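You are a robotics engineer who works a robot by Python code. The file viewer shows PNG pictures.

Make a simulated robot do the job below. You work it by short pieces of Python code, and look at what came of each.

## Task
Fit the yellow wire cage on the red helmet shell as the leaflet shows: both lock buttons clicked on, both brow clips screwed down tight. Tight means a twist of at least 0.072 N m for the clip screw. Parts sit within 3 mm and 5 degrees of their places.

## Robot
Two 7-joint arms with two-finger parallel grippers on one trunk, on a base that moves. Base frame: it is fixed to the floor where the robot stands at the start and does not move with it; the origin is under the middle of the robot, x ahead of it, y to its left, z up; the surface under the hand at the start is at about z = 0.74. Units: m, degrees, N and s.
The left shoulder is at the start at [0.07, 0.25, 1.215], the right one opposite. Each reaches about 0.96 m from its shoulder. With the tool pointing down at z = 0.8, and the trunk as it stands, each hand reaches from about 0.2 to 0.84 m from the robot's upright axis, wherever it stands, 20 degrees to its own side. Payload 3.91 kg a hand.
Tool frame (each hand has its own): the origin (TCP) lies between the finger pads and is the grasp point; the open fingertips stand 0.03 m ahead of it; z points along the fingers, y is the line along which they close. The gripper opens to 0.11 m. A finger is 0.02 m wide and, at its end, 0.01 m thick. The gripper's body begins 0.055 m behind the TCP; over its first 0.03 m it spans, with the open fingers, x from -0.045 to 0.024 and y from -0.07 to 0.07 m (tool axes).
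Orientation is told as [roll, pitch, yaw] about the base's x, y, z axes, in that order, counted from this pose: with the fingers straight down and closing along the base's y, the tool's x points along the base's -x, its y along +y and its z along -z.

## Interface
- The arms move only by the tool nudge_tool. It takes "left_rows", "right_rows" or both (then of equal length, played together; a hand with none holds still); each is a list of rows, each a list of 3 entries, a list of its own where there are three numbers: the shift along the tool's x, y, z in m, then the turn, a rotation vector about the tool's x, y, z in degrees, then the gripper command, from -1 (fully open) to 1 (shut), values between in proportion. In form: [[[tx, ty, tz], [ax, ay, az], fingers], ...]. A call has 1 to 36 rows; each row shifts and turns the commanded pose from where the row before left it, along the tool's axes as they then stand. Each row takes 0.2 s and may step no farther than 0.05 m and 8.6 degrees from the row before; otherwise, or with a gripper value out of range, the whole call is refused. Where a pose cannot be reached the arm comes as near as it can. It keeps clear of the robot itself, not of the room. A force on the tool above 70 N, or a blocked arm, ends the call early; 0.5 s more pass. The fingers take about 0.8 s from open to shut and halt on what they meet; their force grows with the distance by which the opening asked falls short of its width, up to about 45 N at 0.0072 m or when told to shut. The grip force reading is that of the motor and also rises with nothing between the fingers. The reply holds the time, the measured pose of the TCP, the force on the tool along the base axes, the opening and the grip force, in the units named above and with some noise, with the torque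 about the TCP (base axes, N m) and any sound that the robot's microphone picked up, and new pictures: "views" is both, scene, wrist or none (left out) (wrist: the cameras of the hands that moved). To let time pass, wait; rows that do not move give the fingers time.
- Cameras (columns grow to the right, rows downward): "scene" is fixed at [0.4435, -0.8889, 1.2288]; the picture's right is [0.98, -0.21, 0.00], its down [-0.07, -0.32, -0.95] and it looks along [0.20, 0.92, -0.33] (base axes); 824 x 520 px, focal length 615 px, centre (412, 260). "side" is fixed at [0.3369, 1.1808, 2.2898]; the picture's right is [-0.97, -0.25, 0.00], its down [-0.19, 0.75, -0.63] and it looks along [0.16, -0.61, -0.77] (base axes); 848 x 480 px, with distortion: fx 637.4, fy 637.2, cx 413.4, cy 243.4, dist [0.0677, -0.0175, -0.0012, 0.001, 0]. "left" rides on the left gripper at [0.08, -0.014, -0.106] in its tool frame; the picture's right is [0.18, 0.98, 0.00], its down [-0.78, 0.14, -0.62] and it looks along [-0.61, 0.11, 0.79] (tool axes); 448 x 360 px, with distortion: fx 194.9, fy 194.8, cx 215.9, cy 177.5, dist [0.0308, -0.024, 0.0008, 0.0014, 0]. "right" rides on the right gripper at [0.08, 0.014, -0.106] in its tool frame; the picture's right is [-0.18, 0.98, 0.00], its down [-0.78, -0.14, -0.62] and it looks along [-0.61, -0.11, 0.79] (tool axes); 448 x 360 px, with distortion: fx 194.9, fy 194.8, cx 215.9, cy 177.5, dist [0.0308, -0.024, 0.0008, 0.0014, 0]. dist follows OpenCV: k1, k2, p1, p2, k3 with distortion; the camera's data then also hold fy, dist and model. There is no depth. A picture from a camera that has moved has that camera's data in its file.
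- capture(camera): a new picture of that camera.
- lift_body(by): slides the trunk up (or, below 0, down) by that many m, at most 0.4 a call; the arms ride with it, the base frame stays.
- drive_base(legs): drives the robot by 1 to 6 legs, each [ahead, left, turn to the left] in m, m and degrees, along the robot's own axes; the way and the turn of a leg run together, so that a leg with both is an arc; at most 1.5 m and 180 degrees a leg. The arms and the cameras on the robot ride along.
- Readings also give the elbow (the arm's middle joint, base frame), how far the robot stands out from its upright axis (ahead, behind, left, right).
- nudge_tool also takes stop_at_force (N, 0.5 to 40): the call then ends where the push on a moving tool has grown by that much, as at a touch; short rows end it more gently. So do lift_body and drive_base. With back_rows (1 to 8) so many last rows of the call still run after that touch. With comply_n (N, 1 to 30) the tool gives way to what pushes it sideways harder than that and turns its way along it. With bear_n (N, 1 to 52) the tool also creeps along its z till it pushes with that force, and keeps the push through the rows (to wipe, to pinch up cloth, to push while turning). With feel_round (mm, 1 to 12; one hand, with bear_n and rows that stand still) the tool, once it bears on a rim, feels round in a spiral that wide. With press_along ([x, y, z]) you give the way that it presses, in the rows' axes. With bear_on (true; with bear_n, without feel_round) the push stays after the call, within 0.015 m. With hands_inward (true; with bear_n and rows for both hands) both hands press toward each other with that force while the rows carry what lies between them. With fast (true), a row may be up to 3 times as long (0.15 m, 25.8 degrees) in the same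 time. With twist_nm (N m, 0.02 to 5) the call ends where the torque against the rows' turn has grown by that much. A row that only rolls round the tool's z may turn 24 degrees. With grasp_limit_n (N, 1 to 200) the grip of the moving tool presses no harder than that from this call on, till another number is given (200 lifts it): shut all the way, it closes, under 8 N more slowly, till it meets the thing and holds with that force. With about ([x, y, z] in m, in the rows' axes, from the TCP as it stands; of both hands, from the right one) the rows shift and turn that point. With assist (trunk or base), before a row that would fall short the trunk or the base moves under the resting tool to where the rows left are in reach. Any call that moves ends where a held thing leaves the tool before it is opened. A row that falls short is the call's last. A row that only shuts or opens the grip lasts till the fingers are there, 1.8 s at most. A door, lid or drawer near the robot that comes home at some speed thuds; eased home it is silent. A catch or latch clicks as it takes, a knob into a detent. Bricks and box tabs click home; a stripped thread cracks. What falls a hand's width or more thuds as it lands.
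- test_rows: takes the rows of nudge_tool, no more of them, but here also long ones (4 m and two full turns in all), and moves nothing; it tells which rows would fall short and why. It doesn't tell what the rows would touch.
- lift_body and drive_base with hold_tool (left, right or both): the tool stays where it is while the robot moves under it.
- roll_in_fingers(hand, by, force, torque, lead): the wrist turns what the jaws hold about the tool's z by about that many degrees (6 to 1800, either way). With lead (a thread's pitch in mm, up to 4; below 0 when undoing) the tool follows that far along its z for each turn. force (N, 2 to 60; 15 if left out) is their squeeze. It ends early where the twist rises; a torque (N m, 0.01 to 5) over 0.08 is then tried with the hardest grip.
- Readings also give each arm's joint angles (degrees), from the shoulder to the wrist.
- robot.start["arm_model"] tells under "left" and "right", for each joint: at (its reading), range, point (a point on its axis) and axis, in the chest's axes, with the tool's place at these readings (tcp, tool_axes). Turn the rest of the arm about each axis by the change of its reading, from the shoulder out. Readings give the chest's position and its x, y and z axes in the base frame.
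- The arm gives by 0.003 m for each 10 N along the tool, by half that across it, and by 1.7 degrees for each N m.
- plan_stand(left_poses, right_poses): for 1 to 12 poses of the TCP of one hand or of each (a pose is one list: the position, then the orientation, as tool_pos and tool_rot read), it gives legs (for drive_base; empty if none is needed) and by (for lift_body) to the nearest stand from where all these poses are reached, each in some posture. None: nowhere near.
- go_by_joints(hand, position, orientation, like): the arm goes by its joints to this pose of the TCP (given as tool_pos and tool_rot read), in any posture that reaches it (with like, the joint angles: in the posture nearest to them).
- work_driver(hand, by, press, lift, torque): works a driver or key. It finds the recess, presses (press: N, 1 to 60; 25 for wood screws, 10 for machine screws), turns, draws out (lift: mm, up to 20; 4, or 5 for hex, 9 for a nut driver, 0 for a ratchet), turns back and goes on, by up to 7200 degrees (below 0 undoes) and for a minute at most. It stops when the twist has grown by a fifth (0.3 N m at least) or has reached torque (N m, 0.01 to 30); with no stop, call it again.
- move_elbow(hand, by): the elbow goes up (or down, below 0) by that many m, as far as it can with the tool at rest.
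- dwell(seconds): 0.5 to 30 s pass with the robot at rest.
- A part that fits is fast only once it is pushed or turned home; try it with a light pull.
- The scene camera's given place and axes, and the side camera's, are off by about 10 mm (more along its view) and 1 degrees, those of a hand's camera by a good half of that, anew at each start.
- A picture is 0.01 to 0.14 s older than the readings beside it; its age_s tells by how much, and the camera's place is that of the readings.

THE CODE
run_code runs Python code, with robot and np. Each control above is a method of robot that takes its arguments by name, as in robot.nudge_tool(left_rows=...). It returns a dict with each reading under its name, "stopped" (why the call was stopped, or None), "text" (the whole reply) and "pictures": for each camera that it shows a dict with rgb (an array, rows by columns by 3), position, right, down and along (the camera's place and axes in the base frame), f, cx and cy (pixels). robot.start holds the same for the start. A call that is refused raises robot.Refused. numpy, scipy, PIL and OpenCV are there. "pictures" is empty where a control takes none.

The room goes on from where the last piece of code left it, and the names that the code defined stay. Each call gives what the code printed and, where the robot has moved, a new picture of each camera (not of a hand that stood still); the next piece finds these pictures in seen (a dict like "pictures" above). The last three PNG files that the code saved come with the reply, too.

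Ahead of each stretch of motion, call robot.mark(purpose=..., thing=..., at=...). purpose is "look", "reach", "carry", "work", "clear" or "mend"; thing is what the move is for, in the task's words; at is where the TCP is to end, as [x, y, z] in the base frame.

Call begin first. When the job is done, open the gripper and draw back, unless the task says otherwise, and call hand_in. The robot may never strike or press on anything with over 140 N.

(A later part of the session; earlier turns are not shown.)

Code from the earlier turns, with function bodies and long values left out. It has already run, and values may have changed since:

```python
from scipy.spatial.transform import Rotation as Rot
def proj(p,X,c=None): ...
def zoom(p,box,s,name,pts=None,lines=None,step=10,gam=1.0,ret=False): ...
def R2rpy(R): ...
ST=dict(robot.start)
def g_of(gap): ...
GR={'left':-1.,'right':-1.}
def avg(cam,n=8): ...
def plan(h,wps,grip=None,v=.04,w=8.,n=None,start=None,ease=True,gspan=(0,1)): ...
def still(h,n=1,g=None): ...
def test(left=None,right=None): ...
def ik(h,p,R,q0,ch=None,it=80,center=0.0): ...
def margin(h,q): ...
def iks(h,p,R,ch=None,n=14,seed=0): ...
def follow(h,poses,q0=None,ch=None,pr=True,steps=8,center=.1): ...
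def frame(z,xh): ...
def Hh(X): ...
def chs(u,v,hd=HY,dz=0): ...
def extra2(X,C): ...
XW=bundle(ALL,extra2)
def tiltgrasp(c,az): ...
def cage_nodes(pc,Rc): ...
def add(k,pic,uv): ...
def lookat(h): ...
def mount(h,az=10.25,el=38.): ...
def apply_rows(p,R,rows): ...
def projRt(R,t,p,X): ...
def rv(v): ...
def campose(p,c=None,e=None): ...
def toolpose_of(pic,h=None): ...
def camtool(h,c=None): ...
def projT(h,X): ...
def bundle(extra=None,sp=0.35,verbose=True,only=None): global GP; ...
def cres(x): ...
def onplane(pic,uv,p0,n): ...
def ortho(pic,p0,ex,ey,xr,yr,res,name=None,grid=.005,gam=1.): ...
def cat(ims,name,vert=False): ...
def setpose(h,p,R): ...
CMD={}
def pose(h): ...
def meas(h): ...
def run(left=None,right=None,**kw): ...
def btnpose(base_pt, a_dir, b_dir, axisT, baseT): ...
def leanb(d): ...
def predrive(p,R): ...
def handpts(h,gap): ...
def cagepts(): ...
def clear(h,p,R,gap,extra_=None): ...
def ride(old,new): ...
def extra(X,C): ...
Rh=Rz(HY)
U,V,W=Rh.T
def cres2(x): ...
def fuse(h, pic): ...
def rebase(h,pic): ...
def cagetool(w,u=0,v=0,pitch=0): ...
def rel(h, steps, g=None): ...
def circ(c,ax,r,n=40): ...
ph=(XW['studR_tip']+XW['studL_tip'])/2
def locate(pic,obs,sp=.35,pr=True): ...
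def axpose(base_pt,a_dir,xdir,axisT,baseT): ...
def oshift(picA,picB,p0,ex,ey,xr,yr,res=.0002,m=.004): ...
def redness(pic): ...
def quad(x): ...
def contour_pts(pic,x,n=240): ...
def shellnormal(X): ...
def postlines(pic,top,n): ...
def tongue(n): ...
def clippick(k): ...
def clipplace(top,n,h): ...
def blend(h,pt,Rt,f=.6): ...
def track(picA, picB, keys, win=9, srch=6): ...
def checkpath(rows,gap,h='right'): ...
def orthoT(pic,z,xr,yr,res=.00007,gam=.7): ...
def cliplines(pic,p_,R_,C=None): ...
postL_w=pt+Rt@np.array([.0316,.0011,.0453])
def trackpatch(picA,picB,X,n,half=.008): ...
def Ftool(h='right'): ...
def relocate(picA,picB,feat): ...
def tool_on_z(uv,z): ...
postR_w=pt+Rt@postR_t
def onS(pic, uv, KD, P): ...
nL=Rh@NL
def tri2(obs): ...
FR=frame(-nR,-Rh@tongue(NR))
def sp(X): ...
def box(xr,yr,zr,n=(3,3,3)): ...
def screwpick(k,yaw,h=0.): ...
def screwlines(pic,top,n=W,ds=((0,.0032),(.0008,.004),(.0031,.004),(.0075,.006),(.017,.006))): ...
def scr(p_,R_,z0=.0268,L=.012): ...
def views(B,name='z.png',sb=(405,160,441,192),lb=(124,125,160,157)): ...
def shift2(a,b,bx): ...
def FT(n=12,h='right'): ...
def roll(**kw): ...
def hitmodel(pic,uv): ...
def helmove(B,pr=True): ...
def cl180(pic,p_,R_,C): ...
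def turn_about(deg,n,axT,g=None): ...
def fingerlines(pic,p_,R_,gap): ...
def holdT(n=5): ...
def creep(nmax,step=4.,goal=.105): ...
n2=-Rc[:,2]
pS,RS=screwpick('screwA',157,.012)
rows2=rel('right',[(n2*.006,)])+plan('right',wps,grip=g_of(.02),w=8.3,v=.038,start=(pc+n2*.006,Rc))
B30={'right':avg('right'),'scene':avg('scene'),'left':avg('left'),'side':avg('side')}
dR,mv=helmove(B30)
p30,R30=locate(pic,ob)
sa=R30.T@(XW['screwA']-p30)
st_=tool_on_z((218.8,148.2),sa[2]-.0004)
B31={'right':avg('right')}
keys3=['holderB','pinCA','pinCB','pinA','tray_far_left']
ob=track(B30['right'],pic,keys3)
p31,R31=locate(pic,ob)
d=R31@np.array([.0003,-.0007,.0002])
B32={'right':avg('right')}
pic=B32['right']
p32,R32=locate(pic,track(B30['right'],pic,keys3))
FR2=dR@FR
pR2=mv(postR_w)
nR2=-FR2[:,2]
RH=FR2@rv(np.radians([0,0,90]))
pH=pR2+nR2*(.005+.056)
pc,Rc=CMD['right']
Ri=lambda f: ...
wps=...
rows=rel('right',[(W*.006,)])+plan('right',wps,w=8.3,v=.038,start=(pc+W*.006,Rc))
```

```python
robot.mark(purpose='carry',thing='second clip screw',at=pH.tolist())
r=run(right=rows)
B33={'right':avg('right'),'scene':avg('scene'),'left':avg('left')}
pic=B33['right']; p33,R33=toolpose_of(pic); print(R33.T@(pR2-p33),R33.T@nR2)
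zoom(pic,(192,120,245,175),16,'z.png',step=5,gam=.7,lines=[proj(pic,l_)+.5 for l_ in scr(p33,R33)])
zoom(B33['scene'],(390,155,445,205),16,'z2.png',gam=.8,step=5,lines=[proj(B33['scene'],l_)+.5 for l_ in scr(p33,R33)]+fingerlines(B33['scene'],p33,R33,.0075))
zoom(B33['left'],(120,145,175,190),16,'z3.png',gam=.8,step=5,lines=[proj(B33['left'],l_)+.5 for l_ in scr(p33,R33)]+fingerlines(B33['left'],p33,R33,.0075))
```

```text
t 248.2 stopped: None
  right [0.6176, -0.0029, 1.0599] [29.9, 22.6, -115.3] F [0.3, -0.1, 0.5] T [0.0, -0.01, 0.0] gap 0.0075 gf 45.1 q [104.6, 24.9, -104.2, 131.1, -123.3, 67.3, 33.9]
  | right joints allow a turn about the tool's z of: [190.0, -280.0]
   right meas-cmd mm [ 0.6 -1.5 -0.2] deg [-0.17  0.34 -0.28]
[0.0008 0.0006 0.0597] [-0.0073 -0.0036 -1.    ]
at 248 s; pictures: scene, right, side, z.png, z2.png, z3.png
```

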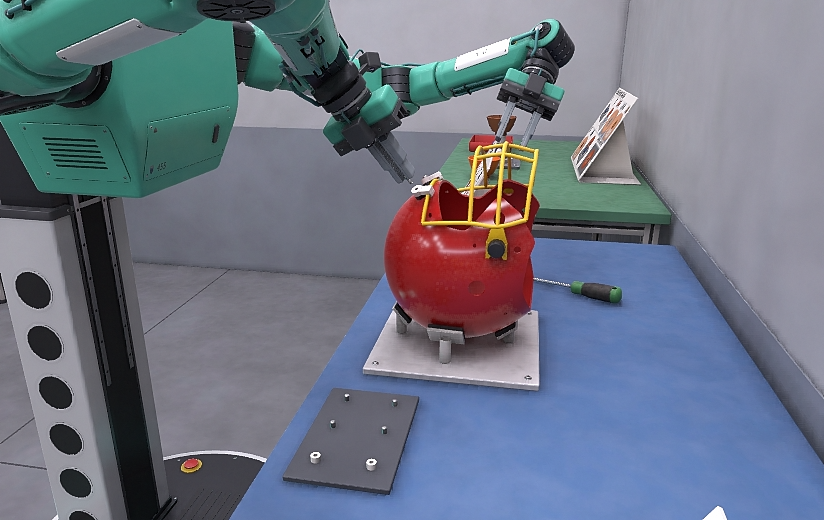

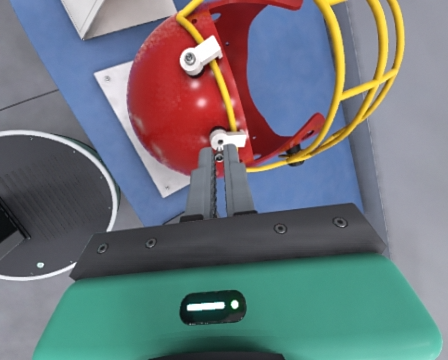

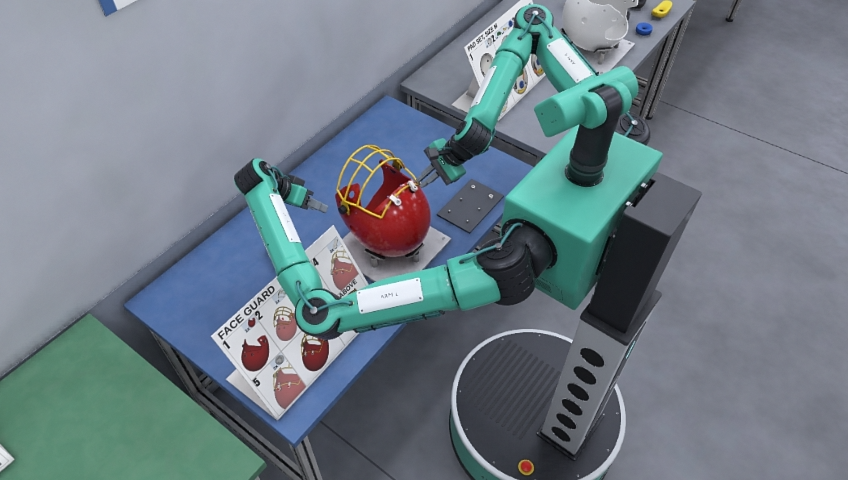

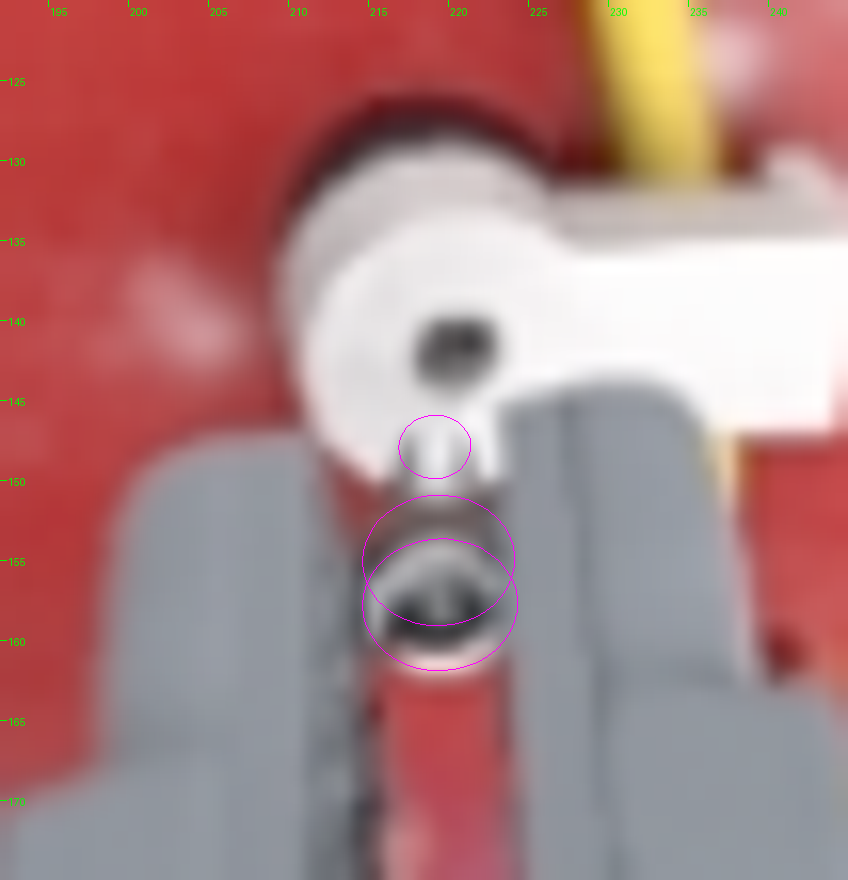

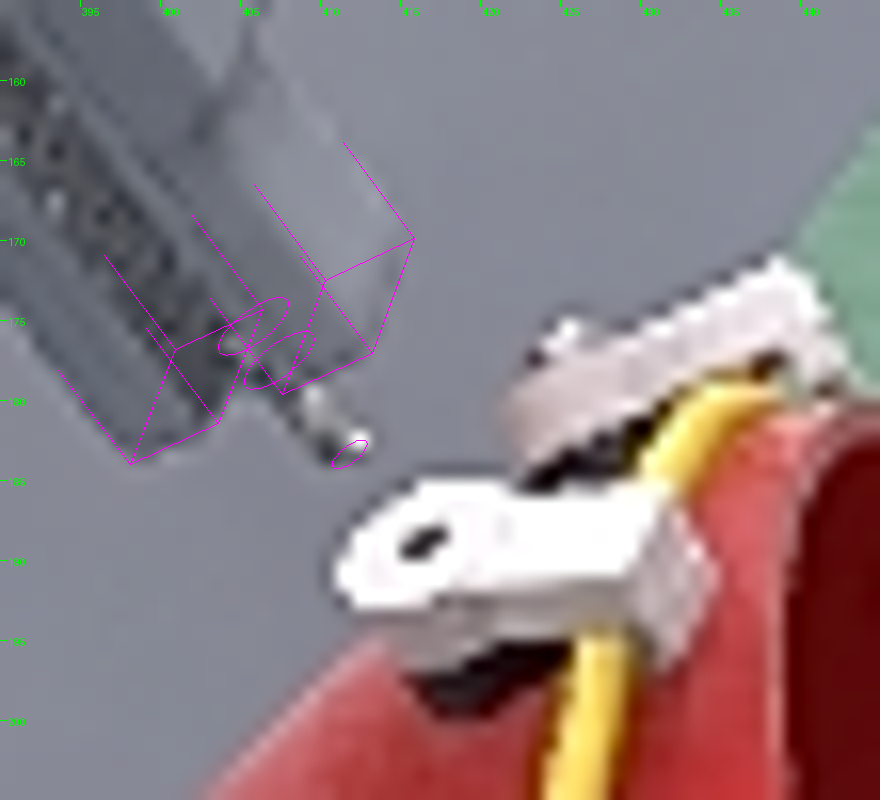

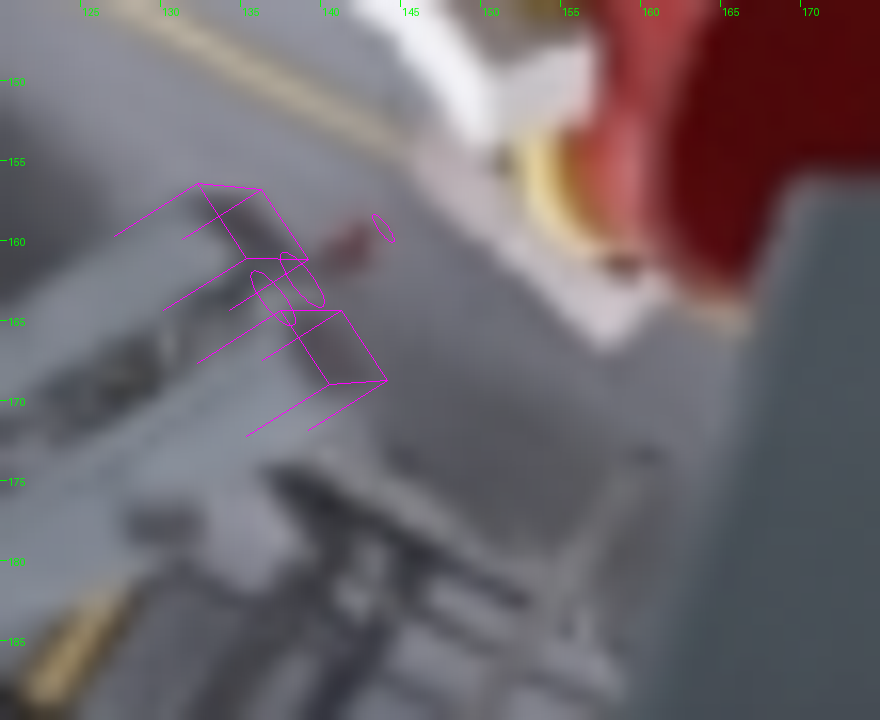

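```python
Xh_,res=tri2([(B33['right'],(220.5,142.0)),(B33['scene'],(416.4,188.8))]); hl=R33.T@(Xh_-p33); print(hl,res)
hl=tool_on_z((220.5,142.),hl[2]+.0005); print(hl)
holeR2=p33+R33@hl
tipT=np.array([0,0,.0428])
d=R33@(hl+[0,-.0003,0]-tipT-[0,0,.003]); print(R33.T@d)
robot.mark(purpose='carry',thing='second clip screw',at=(p33+d).tolist())
dz=R33[:,2]*(d@R33[:,2]); dl=d-dz
r=run(right=rel('right',[(dl*.6+dz*.35,),(dl*.4+dz*.45,),(dz*.2,)]))
B34={'right':avg('right'),'scene':avg('scene'),'left':avg('left')}
o33=p33+R33@np.array([.08,.014,-.106])
def mkfeat(X_,hf): n_=(o33-X_)/np.linalg.norm(o33-X_); return (X_,n_,hf)
featS=[mkfeat(mv(postL_w+nL*.005),.013),mkfeat(mv(ph+Rh@np.array([-.112,.083,.02])),.008),mkfeat(mv(ph+Rh@np.array([0,-.12,0])),.014),mkfeat(mv(ph+Rh@np.array([-.043,-.034,.117])),.01),mkfeat(mv(ph+Rh@np.array([-.003,-.034,.118])),.01)]
pic=B34['right']; p34,R34=relocate(B33['right'],pic,featS); print(R34.T@(holeR2-p34))
def viewsR(B,name='z.png'): views(B,name,sb=(398,170,434,202),lb=(130,145,166,177))
viewsR(B34)
```

```text
[-0.0004  0.0013  0.0544] [-0.0905  0.0674  0.1748 -0.064 ]
[-0.0006  0.0013  0.0549]
[-0.0006  0.001   0.0091]
t 249.3 stopped: None
  right [0.6235, -0.0018, 1.0527] [29.9, 22.6, -115.3] F [0.1, 0.2, 0.3] T [-0.03, 0.0, 0.0] gap 0.0075 gf 44.7 q [103.7, 24.5, -104.6, 130.1, -124.2, 66.9, 33.6]
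  | right joints allow a turn about the tool's z of: [190.0, -270.0]
   right meas-cmd mm [ 0.7 -0.1 -0.4] deg [-0.17  0.34 -0.28]
5 features
e [ 0.02 -0.    0.06] [-0.9  0.3  1.4] res [ 0.  -0.1 -0.4  0.2 -0.4 -0.4  0.1  0.2  0.4 -0.1]
[-0.0008  0.0007  0.0463]
at 249 s; pictures: scene, right, side, z.png
```

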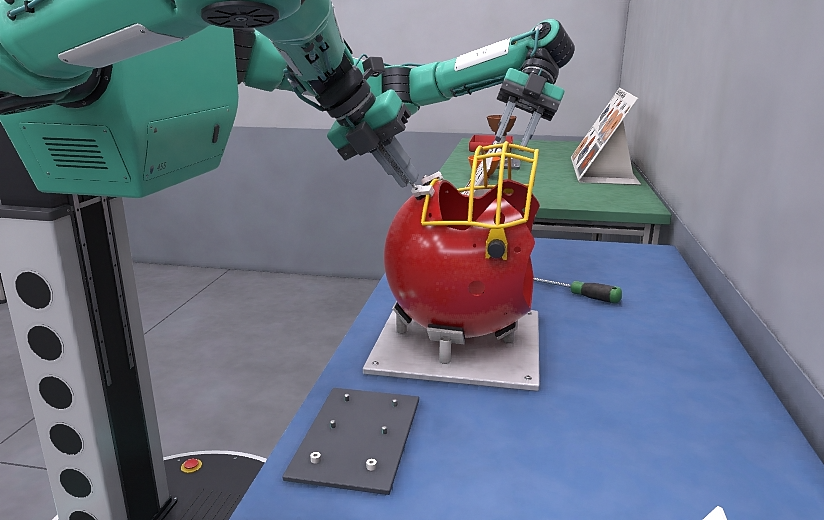

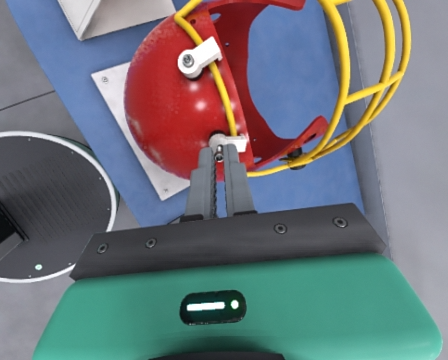

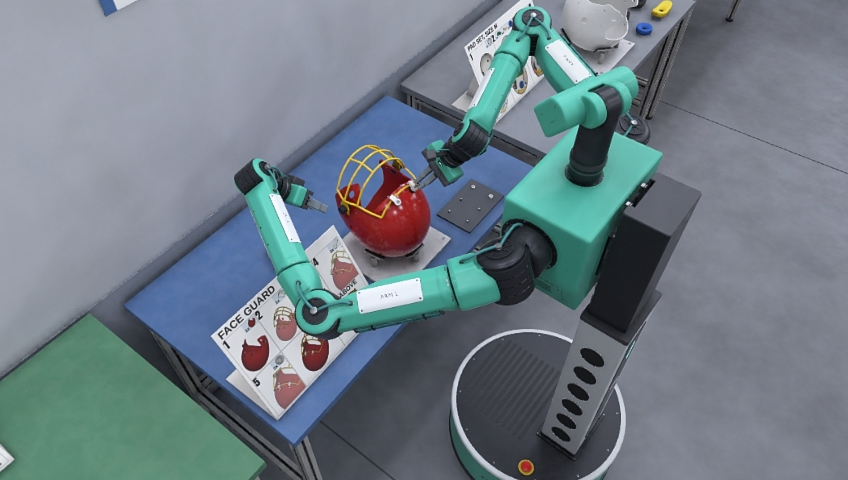

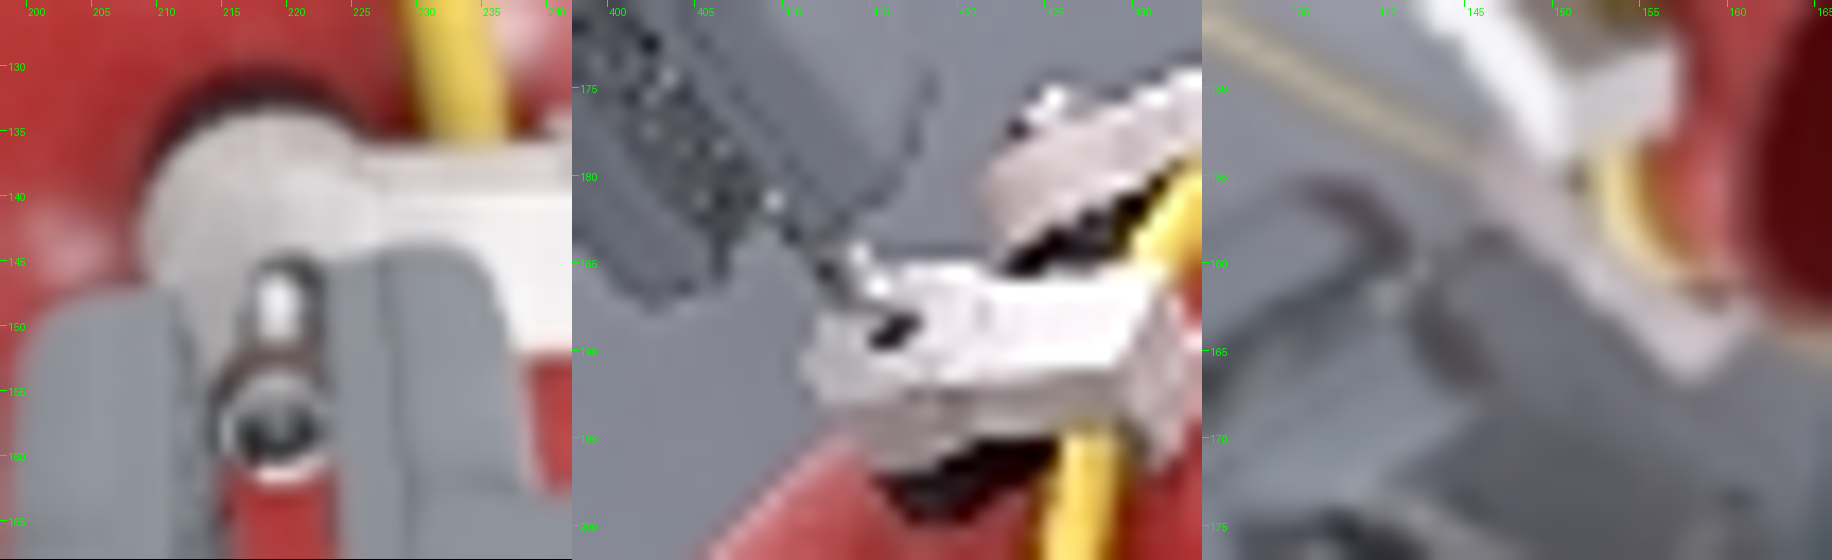

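```python
z_=CMD['right'][1][:,2]
robot.mark(purpose='carry',thing='second clip screw',at=(p34+z_*.0135).tolist())
rows=rel('right',[(R34@np.array([-.0007,.0004,.0008]),)]+[(z_*.0012,)]*12)
r=run(right=rows,stop_at_force=4); print(Ftool())
B35={'right':avg('right'),'scene':avg('scene'),'left':avg('left')}
pic=B35['right']; p35,R35=relocate(B33['right'],pic,featS); print(R35.T@(holeR2-p35),R35.T@(pR2-p35))
viewsR(B35)
```

```text
t 252.4 stopped: stopped in row 13 (right hand): the force on the tool changed by as much as was asked; the commanded pose now lies on the row's line, as far along as the tool got
  right [0.6319, -0.0013, 1.0421] [29.7, 22.7, -115.4] F [-1.3, 0.7, -0.1] T [0.05, 0.06, 0.03] gap 0.0075 gf 44.7 q [102.3, 24.0, -105.1, 128.6, -125.4, 66.2, 33.1]
  | right joints allow a turn about the tool's z of: [200.0, -270.0]
  | stopped in row 13 (right hand): the force on the tool changed by as much as was asked; the commanded pose now lies on the row's line, as far along as the tool got
   right meas-cmd mm [ 0.  -0.3  1.2] deg [-0.    0.46 -0.3 ]
   (cmd reset)
(array([ 0.0303, -1.3409, -0.6254]), array([0.0814, 0.0161, 0.0109]))
4 features
e [ 0.13 -0.01  0.03] [-0.1  0.8  0.9] res [ 0.  -0.4 -0.3  0.3 -0.6 -1.   0.4  0.5]
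[-0.001   0.0009  0.0339] [0.0004 0.0002 0.0387]
at 252 s; pictures: scene, right, side, z.png
```

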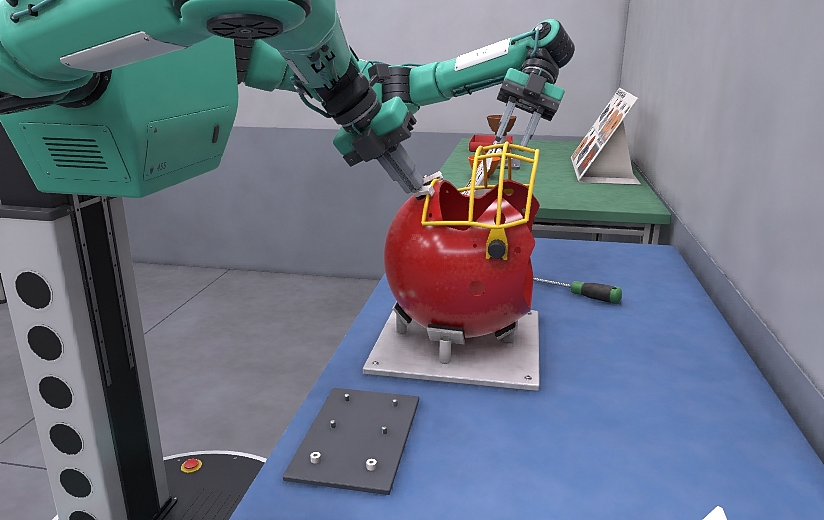

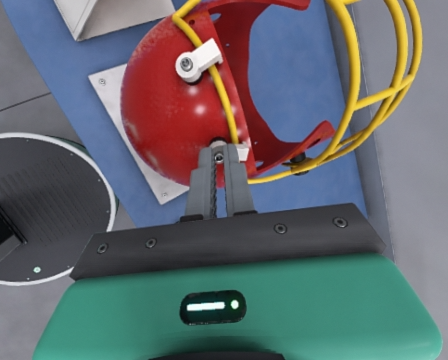

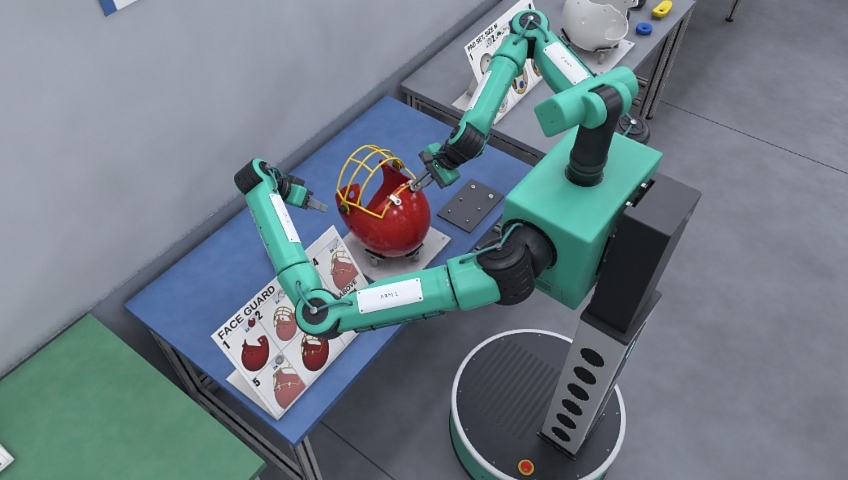

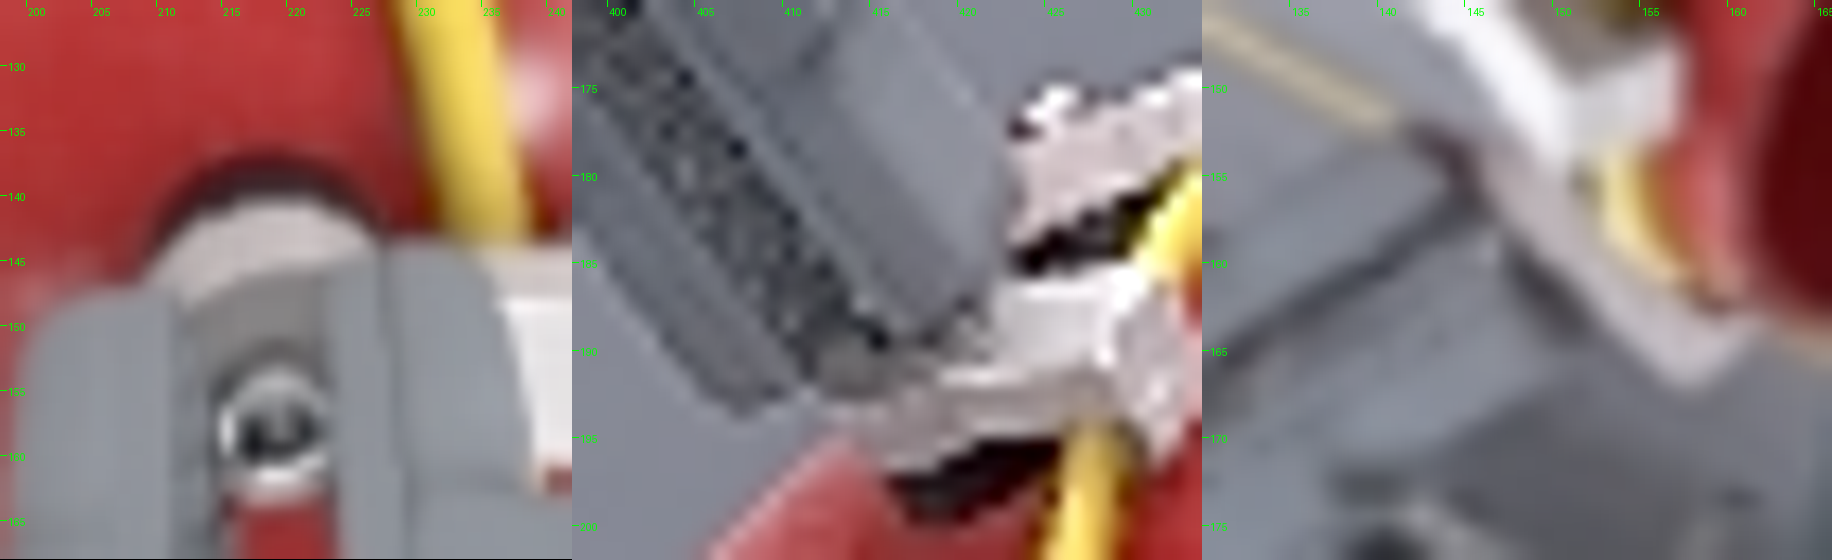

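```python
robot.mark(purpose='work',thing='second clip screw',at=(p35+R35[:,2]*.003).tolist())
r=roll(by=1620,force=12,lead=.7,torque=.03)
B36={'right':avg('right'),'scene':avg('scene'),'left':avg('left'),'side':avg('side')}
dR,mv=helmove(B36); FR2=dR@FR; pR2=mv(postR_w); nR2=-FR2[:,2]
pic=B36['right']; p36,R36=toolpose_of(pic); print(R36.T@(pR2-p36),np.degrees(Rot.from_matrix(FR2.T@R36).as_rotvec()))
viewsR(B36)
im=orthoT(pic,.0311,(-.03,.035),(-.035,.035),res=.00007); im.save('z2.png')
```

```text
t 281.9 stopped: the twist at the wrist rose to the torque asked for
  right [0.6347, -0.0046, 1.0447] [-36.6, -5.8, 90.5] F [0.7, -0.5, -0.2] T [0.01, -0.03, -0.02] gap 0.0153 gf 0.1 q [50.8, 15.5, -55.5, 128.1, -145.0, 104.8, 145.3]
  | fingers rolled: 346.0
  | strokes: 4
  | stopped: the twist at the wrist rose to the torque asked for
(array([ 0.5237, -0.4703,  0.5334]), array([0.032 , 0.0022, 0.0193]))
15 feats; rot(helmet axes) [ 1.99  2.38 -0.13] shift [ 1.4 -1.4 -0.6] rms 0.23
[ 0.001  -0.001   0.0383] [   3.6863   -1.0559 -119.2654]
at 282 s; pictures: scene, right, side, z.png, z2.png
```

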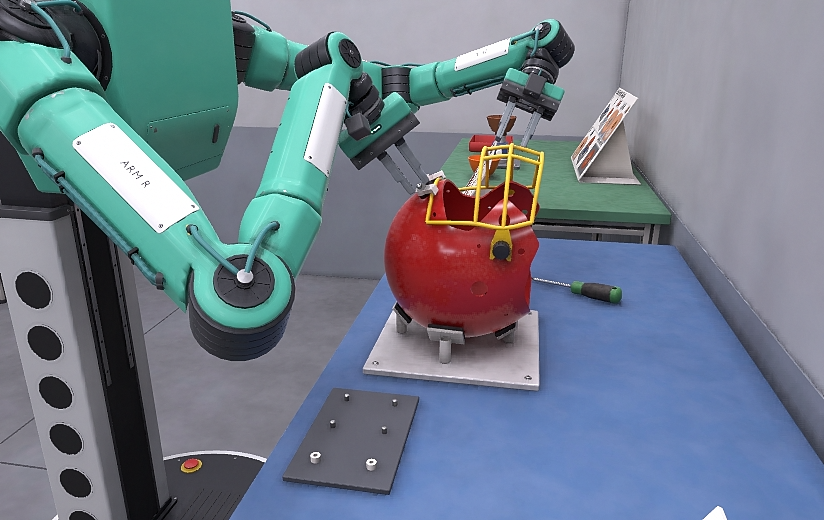

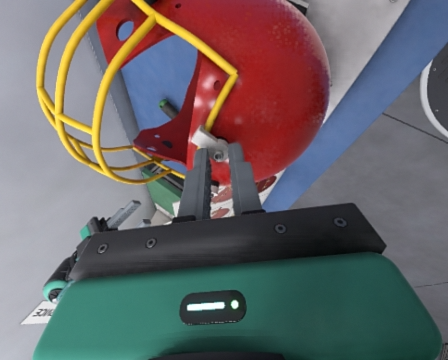

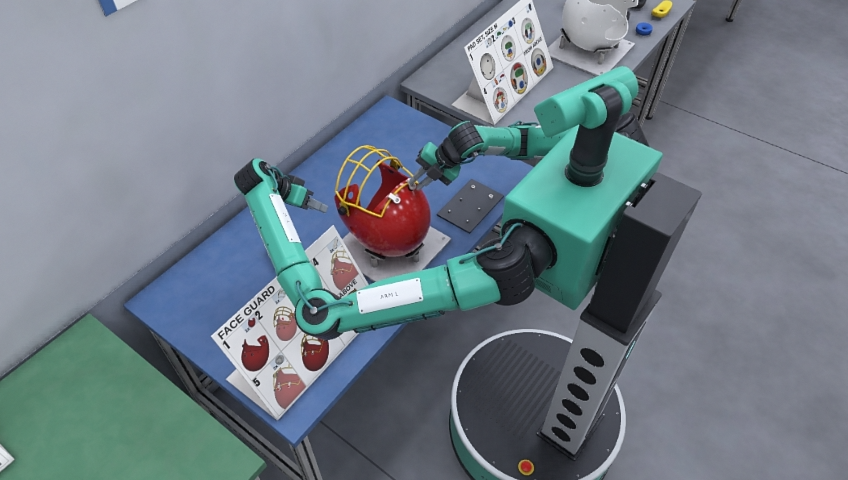

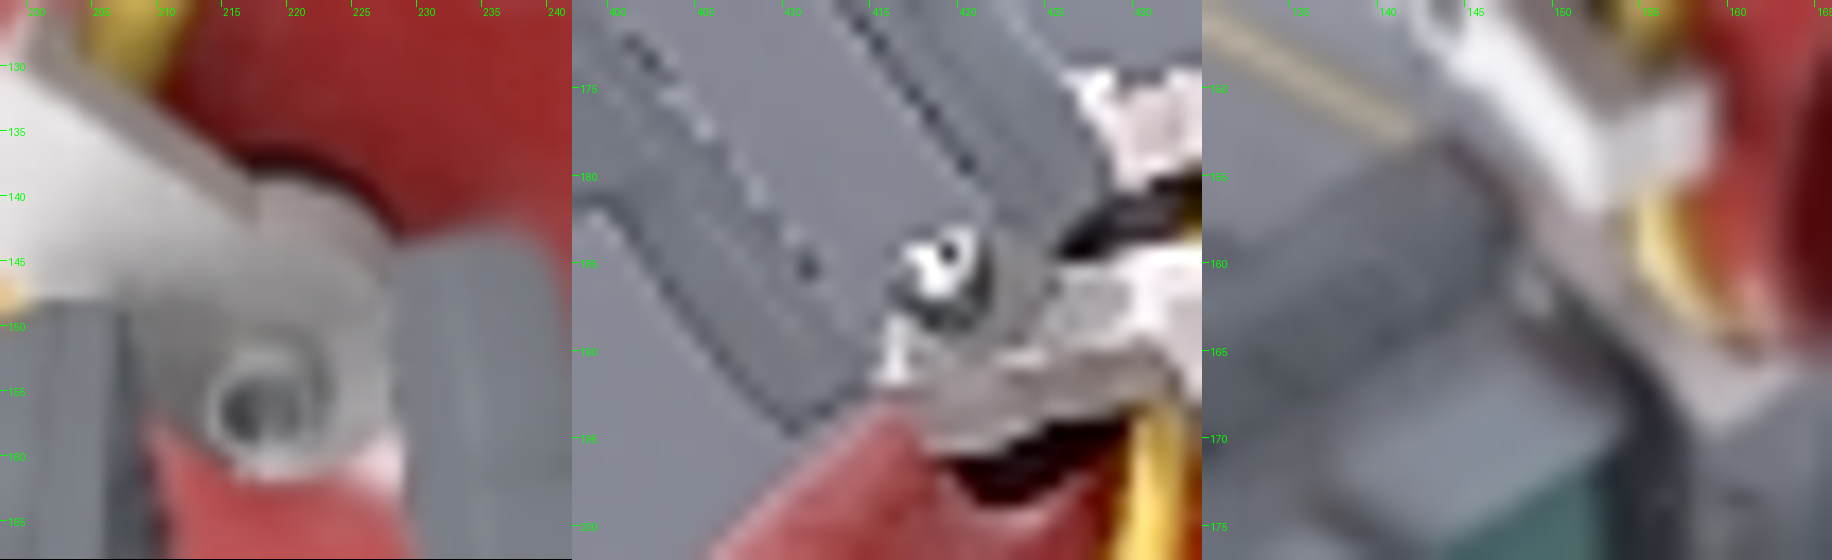

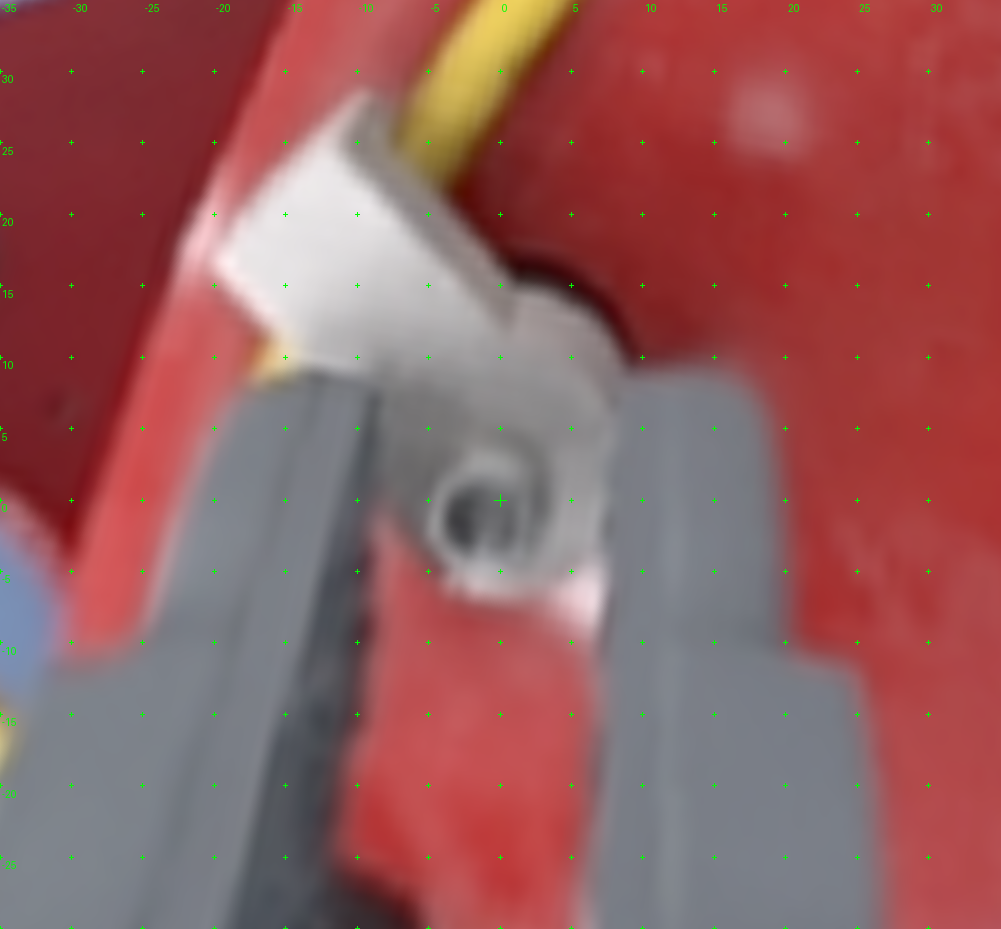

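```python
print(ST['text'][:900] if 'text' in ST else '')
hd=tool_on_z((218.2,156.6),.0268); print('head',hd)
Xh_,res=tri2([(B36['right'],(218.2,156.6)),(B36['scene'],(418.7,184.9))]); print(R36.T@(Xh_-p36),FR2.T@(Xh_-pR2),res)
headR=Xh_
pc,Rc=CMD['right']
Rn=FR2@rv(np.radians([0,0,-5]))
pn=headR+nR2*.0268
# unwind the long way round (negative turn about tool z)
def unwind(pc,Rc,pn,Rn,deg,lift=.009):
    tilt=Rot.from_matrix(Rn@rv(np.radians([0,0,-deg]))@Rc.T).as_rotvec(); n_=int(np.ceil(abs(deg)/22))
    rows=[];p,R=pc,Rc; nn=-Rn[:,2]
    seq=[(pc+nn*lift*.45,rv(tilt*.4)@Rc),(pc*.5+pn*.5+nn*lift*.9,rv(tilt)@Rc)]
    R1=rv(tilt)@Rc; p1=pn+nn*lift
    seq.append((p1,R1))
    for i in range(n_): seq.append((p1,R1@rv(np.radians([0,0,deg*(i+1)/n_]))))
    for P_,R_ in seq:
        rows.append([(R.T@(P_-p)).round(6).tolist(),np.degrees(Rot.from_matrix(R.T@R_).as_rotvec()).round(4).tolist(),GR['right']]); p,R=P_,R_
    return rows
ang=np.degrees(Rot.from_matrix(Rc.T@Rn).as_rotvec())[2]-360; print(ang)
GR['right']=g_of(.017)
rows=unwind(pc,Rc,pn,Rn,ang); print(rows[:5]); test(right=rows)
```

```text
clock: 281.9
left_tool_pos: [0.8772, 0.1773, 1.074]
left_tool_rot: [-24.3, -31.9, -99.4]
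left_force: [0.1, 0.1, 0.4]
left_mean force: [0.04, 0.12, 0.05]
left_ft_torque: [0.0, 0.0, 0.05]
left_finger_gap: 0.0355
left_grip_force: 0.0
left_joint angles: [68.6, 45.6, -52.8, 78.6, -69.0, 103.8, 133.8]
left_elbow: [0.7176, 0.5118, 1.1163]
right_tool_pos: [0.6347, -0.0046, 1.0447]
right_tool_rot: [-36.6, -5.8, 90.5]
right_force: [0.7, -0.5, -0.2]
right_mean force: [0.05, 0.18, 0.02]
right_ft_torque: [0.01, -0.03, -0.02]
right_finger_gap: 0.0153
right_grip_force: 0.1
right_joint angles: [50.8, 15.5, -55.5, 128.1, -145.0, 104.8, 145.3]
right_elbow: [0.3941, -0.2944, 0.9793]
trunk travel left (down, up): [-0.65, 0.29]
robot x, y, heading: [0.1871, 0.1745, -24.1]
stands out: [0.742, 0.29, 0.609, 0.422]
chest position: [0.1923, 0.1738, 1.2151]
chest axes: [[0.9135, -0.4068, -0.004], [0.4068, 0.9135, 
head [ 0.0014 -0.0008  0.0268]
[ 0.0003 -0.0009  0.0285] [ 0.0009  0.0006 -0.0097] [ 0.1535 -0.0435  0.2056 -0.2069]
-245.71393888813378
[[[0.000164, -0.000171, -0.004043], [-0.9665, -0.9292, 0.0151], 0.6909090909090909], [[-0.000101, -0.00138, -0.002912], [-1.4497, -1.3938, 0.0226], 0.6909090909090909], [[-0.000173, -0.001306, 0.000208], [0.0, 0.0, 0.0], 0.6909090909090909], [[0.0, 0.0, 0.0], [-0.0, -0.0, -20.4762], 0.6909090909090909], [[0.0, 0.0, 0.0], [0.0, -0.0, -20.4762], 0.6909090909090909]]
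every row is in reach
at 282 s; pictures: scene, side
```

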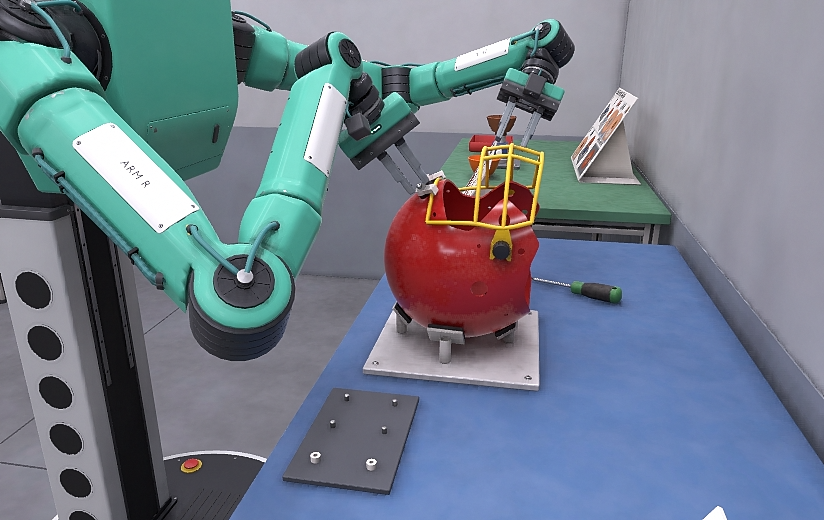

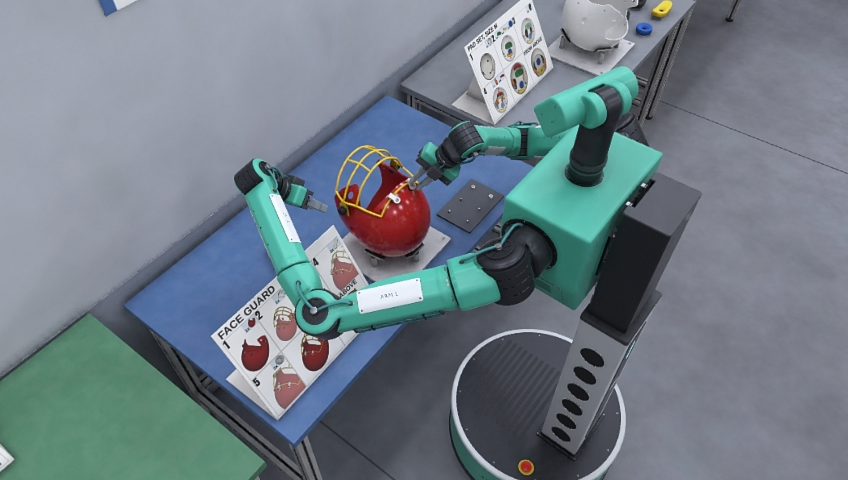

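```python
robot.mark(purpose='mend',thing='second clip screw',at=(pn+nR2*.009).tolist())
r=run(right=rows); print(ST['right_elbow'])
B37={'right':avg('right'),'scene':avg('scene'),'left':avg('left'),'side':avg('side')}
dR,mv=helmove(B37); FR2=dR@FR; pR2=mv(postR_w); nR2=-FR2[:,2]
pic=B37['right']; p37,R37=toolpose_of(pic); print(R37.T@(pR2-p37),R37.T@(headR-p37),np.degrees(Rot.from_matrix(FR2.T@R37).as_rotvec()))
viewsR(B37)
zoom(B37['scene'],(395,160,445,205),18,'z2.png',gam=.8,step=5,lines=fingerlines(B37['scene'],p37,R37,.017))
```

```text
t 285.4 stopped: None
  right [0.6331, -0.0049, 1.0509] [23.1, -27.4, -30.4] F [-0.4, -0.6, 0.3] T [0.01, -0.03, -0.04] gap 0.0172 gf 0.1 q [100.5, 26.5, -100.9, 127.8, -120.9, 66.2, -68.7]
  | right joints allow a turn about the tool's z of: [290.0, -170.0]
   right meas-cmd mm [ 0.1  0.4 -0.9] deg [-0.34 -0.24  0.03]
[0.4138, -0.3752, 1.2757]
16 feats; rot(helmet axes) [ 2.02  2.47 -0.17] shift [ 1.3 -1.3 -0.5] rms 0.27
[-0.0013 -0.002   0.0453] [-0.0004 -0.0015  0.0357] [ 0.0115 -0.2879 -5.3931]
at 285 s; pictures: scene, right, side, z.png, z2.png
```

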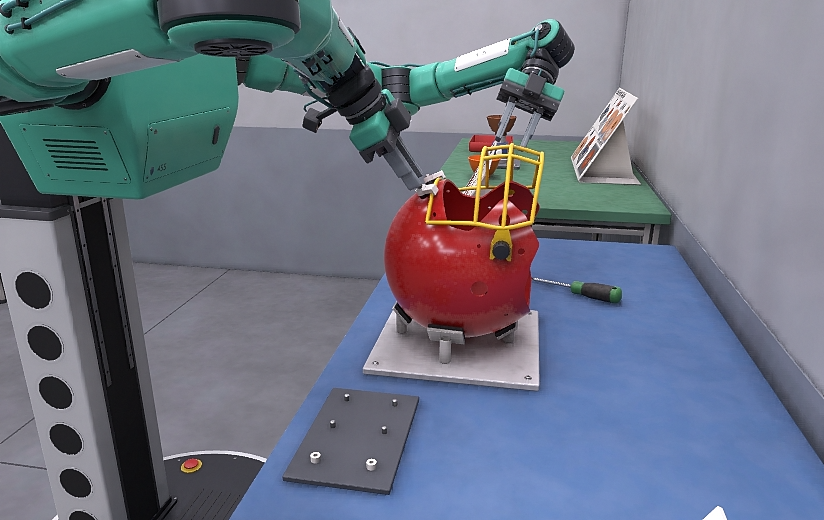

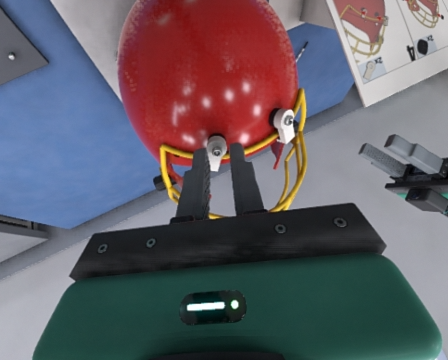

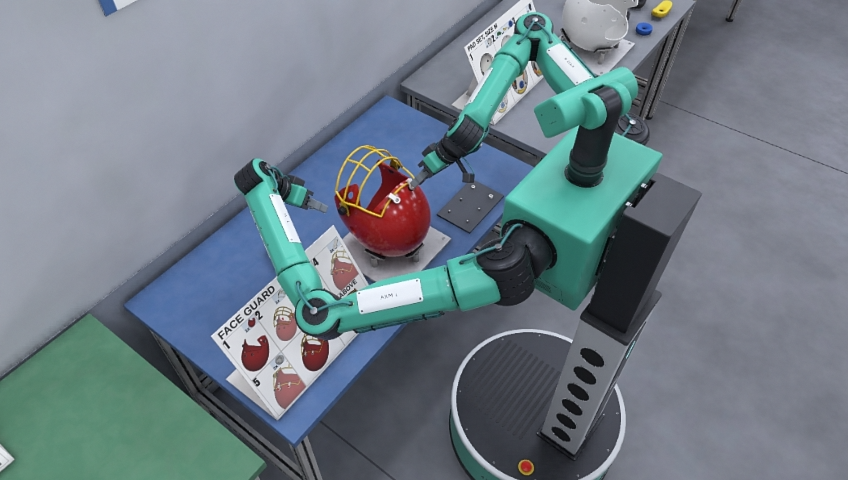

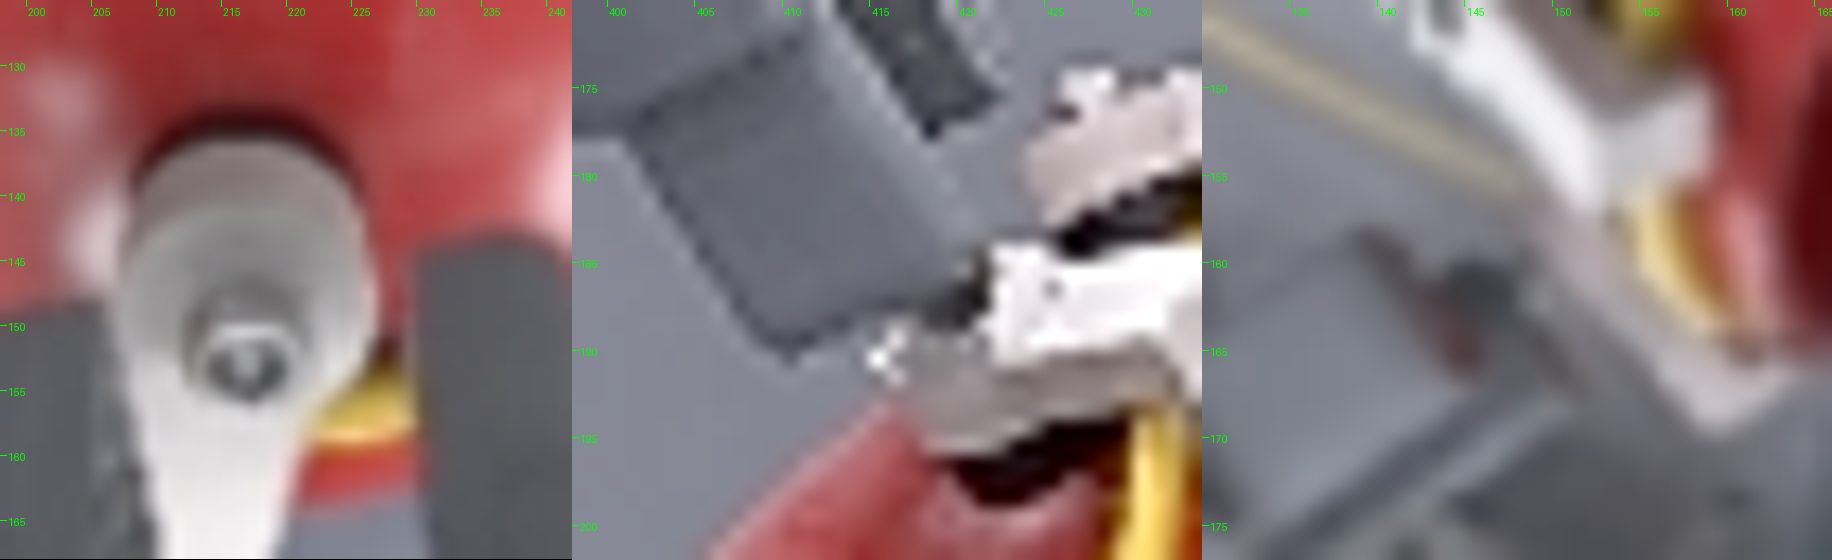

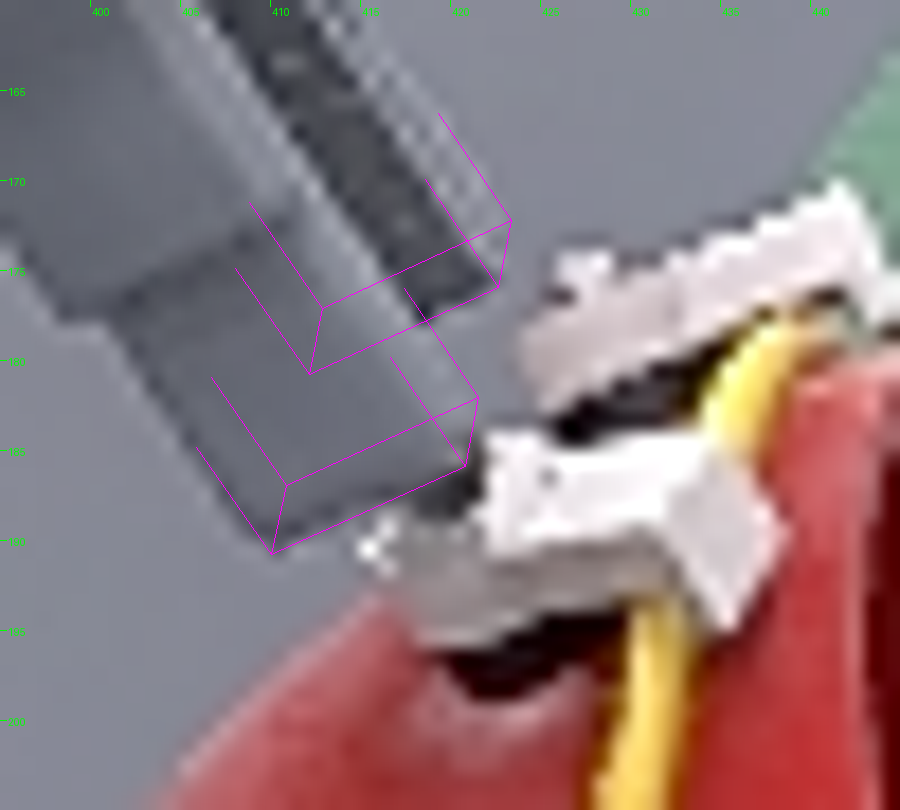

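```python
Xh_,res=tri2([(B37['right'],(216.9,152.7)),(B36['scene'],(418.7,184.9))]); hd=R37.T@(Xh_-p37); print(hd,FR2.T@(Xh_-pR2),res)
headR=Xh_
d=R37@(hd-[0,0,.0268])
robot.mark(purpose='reach',thing='second clip screw',at=(p37+d).tolist())
dz=R37[:,2]*(d@R37[:,2]); dl=d-dz
r=run(right=rel('right',[(dl*.6+dz*.3,),(dl*.4+dz*.45,),(dz*.25,)],g_of(.015)),stop_at_force=4)
B38={'right':avg('right'),'scene':avg('scene'),'left':avg('left')}
pic=B38['right']; p38,R38=toolpose_of(pic); print(R38.T@(headR-p38))
cat([zoom(pic,(195,135,245,180),16,None,ret=True,step=5,gam=.7,lines=[projT('right',circ(np.array([0,0,z_]),np.array([0,0,1.]),.004)) for z_ in (.0268,.0311)]),zoom(B38['scene'],(400,165,445,205),18,None,ret=True,gam=.8,step=5,lines=fingerlines(B38['scene'],p38,R38,.015))],'z.png')
```

```text
[-0.0001 -0.0021  0.0357] [ 0.0013 -0.0002 -0.0096] [ 0.0342  0.0391 -0.0453  0.0798]
t 286.3 stopped: None
  right [0.6387, -0.0058, 1.0435] [23.2, -27.1, -30.2] F [-0.3, 0.3, -1.2] T [-0.01, 0.01, -0.02] gap 0.0153 gf 0.0 q [99.5, 26.1, -101.5, 126.8, -122.0, 65.7, -69.0]
  | right joints allow a turn about the tool's z of: [290.0, -170.0]
   right meas-cmd mm [ 1.2  0.2 -0.3] deg [-0.11 -0.03  0.27]
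[0.0011 0.0004 0.0247]
at 286 s; pictures: scene, right, side, z.png
```

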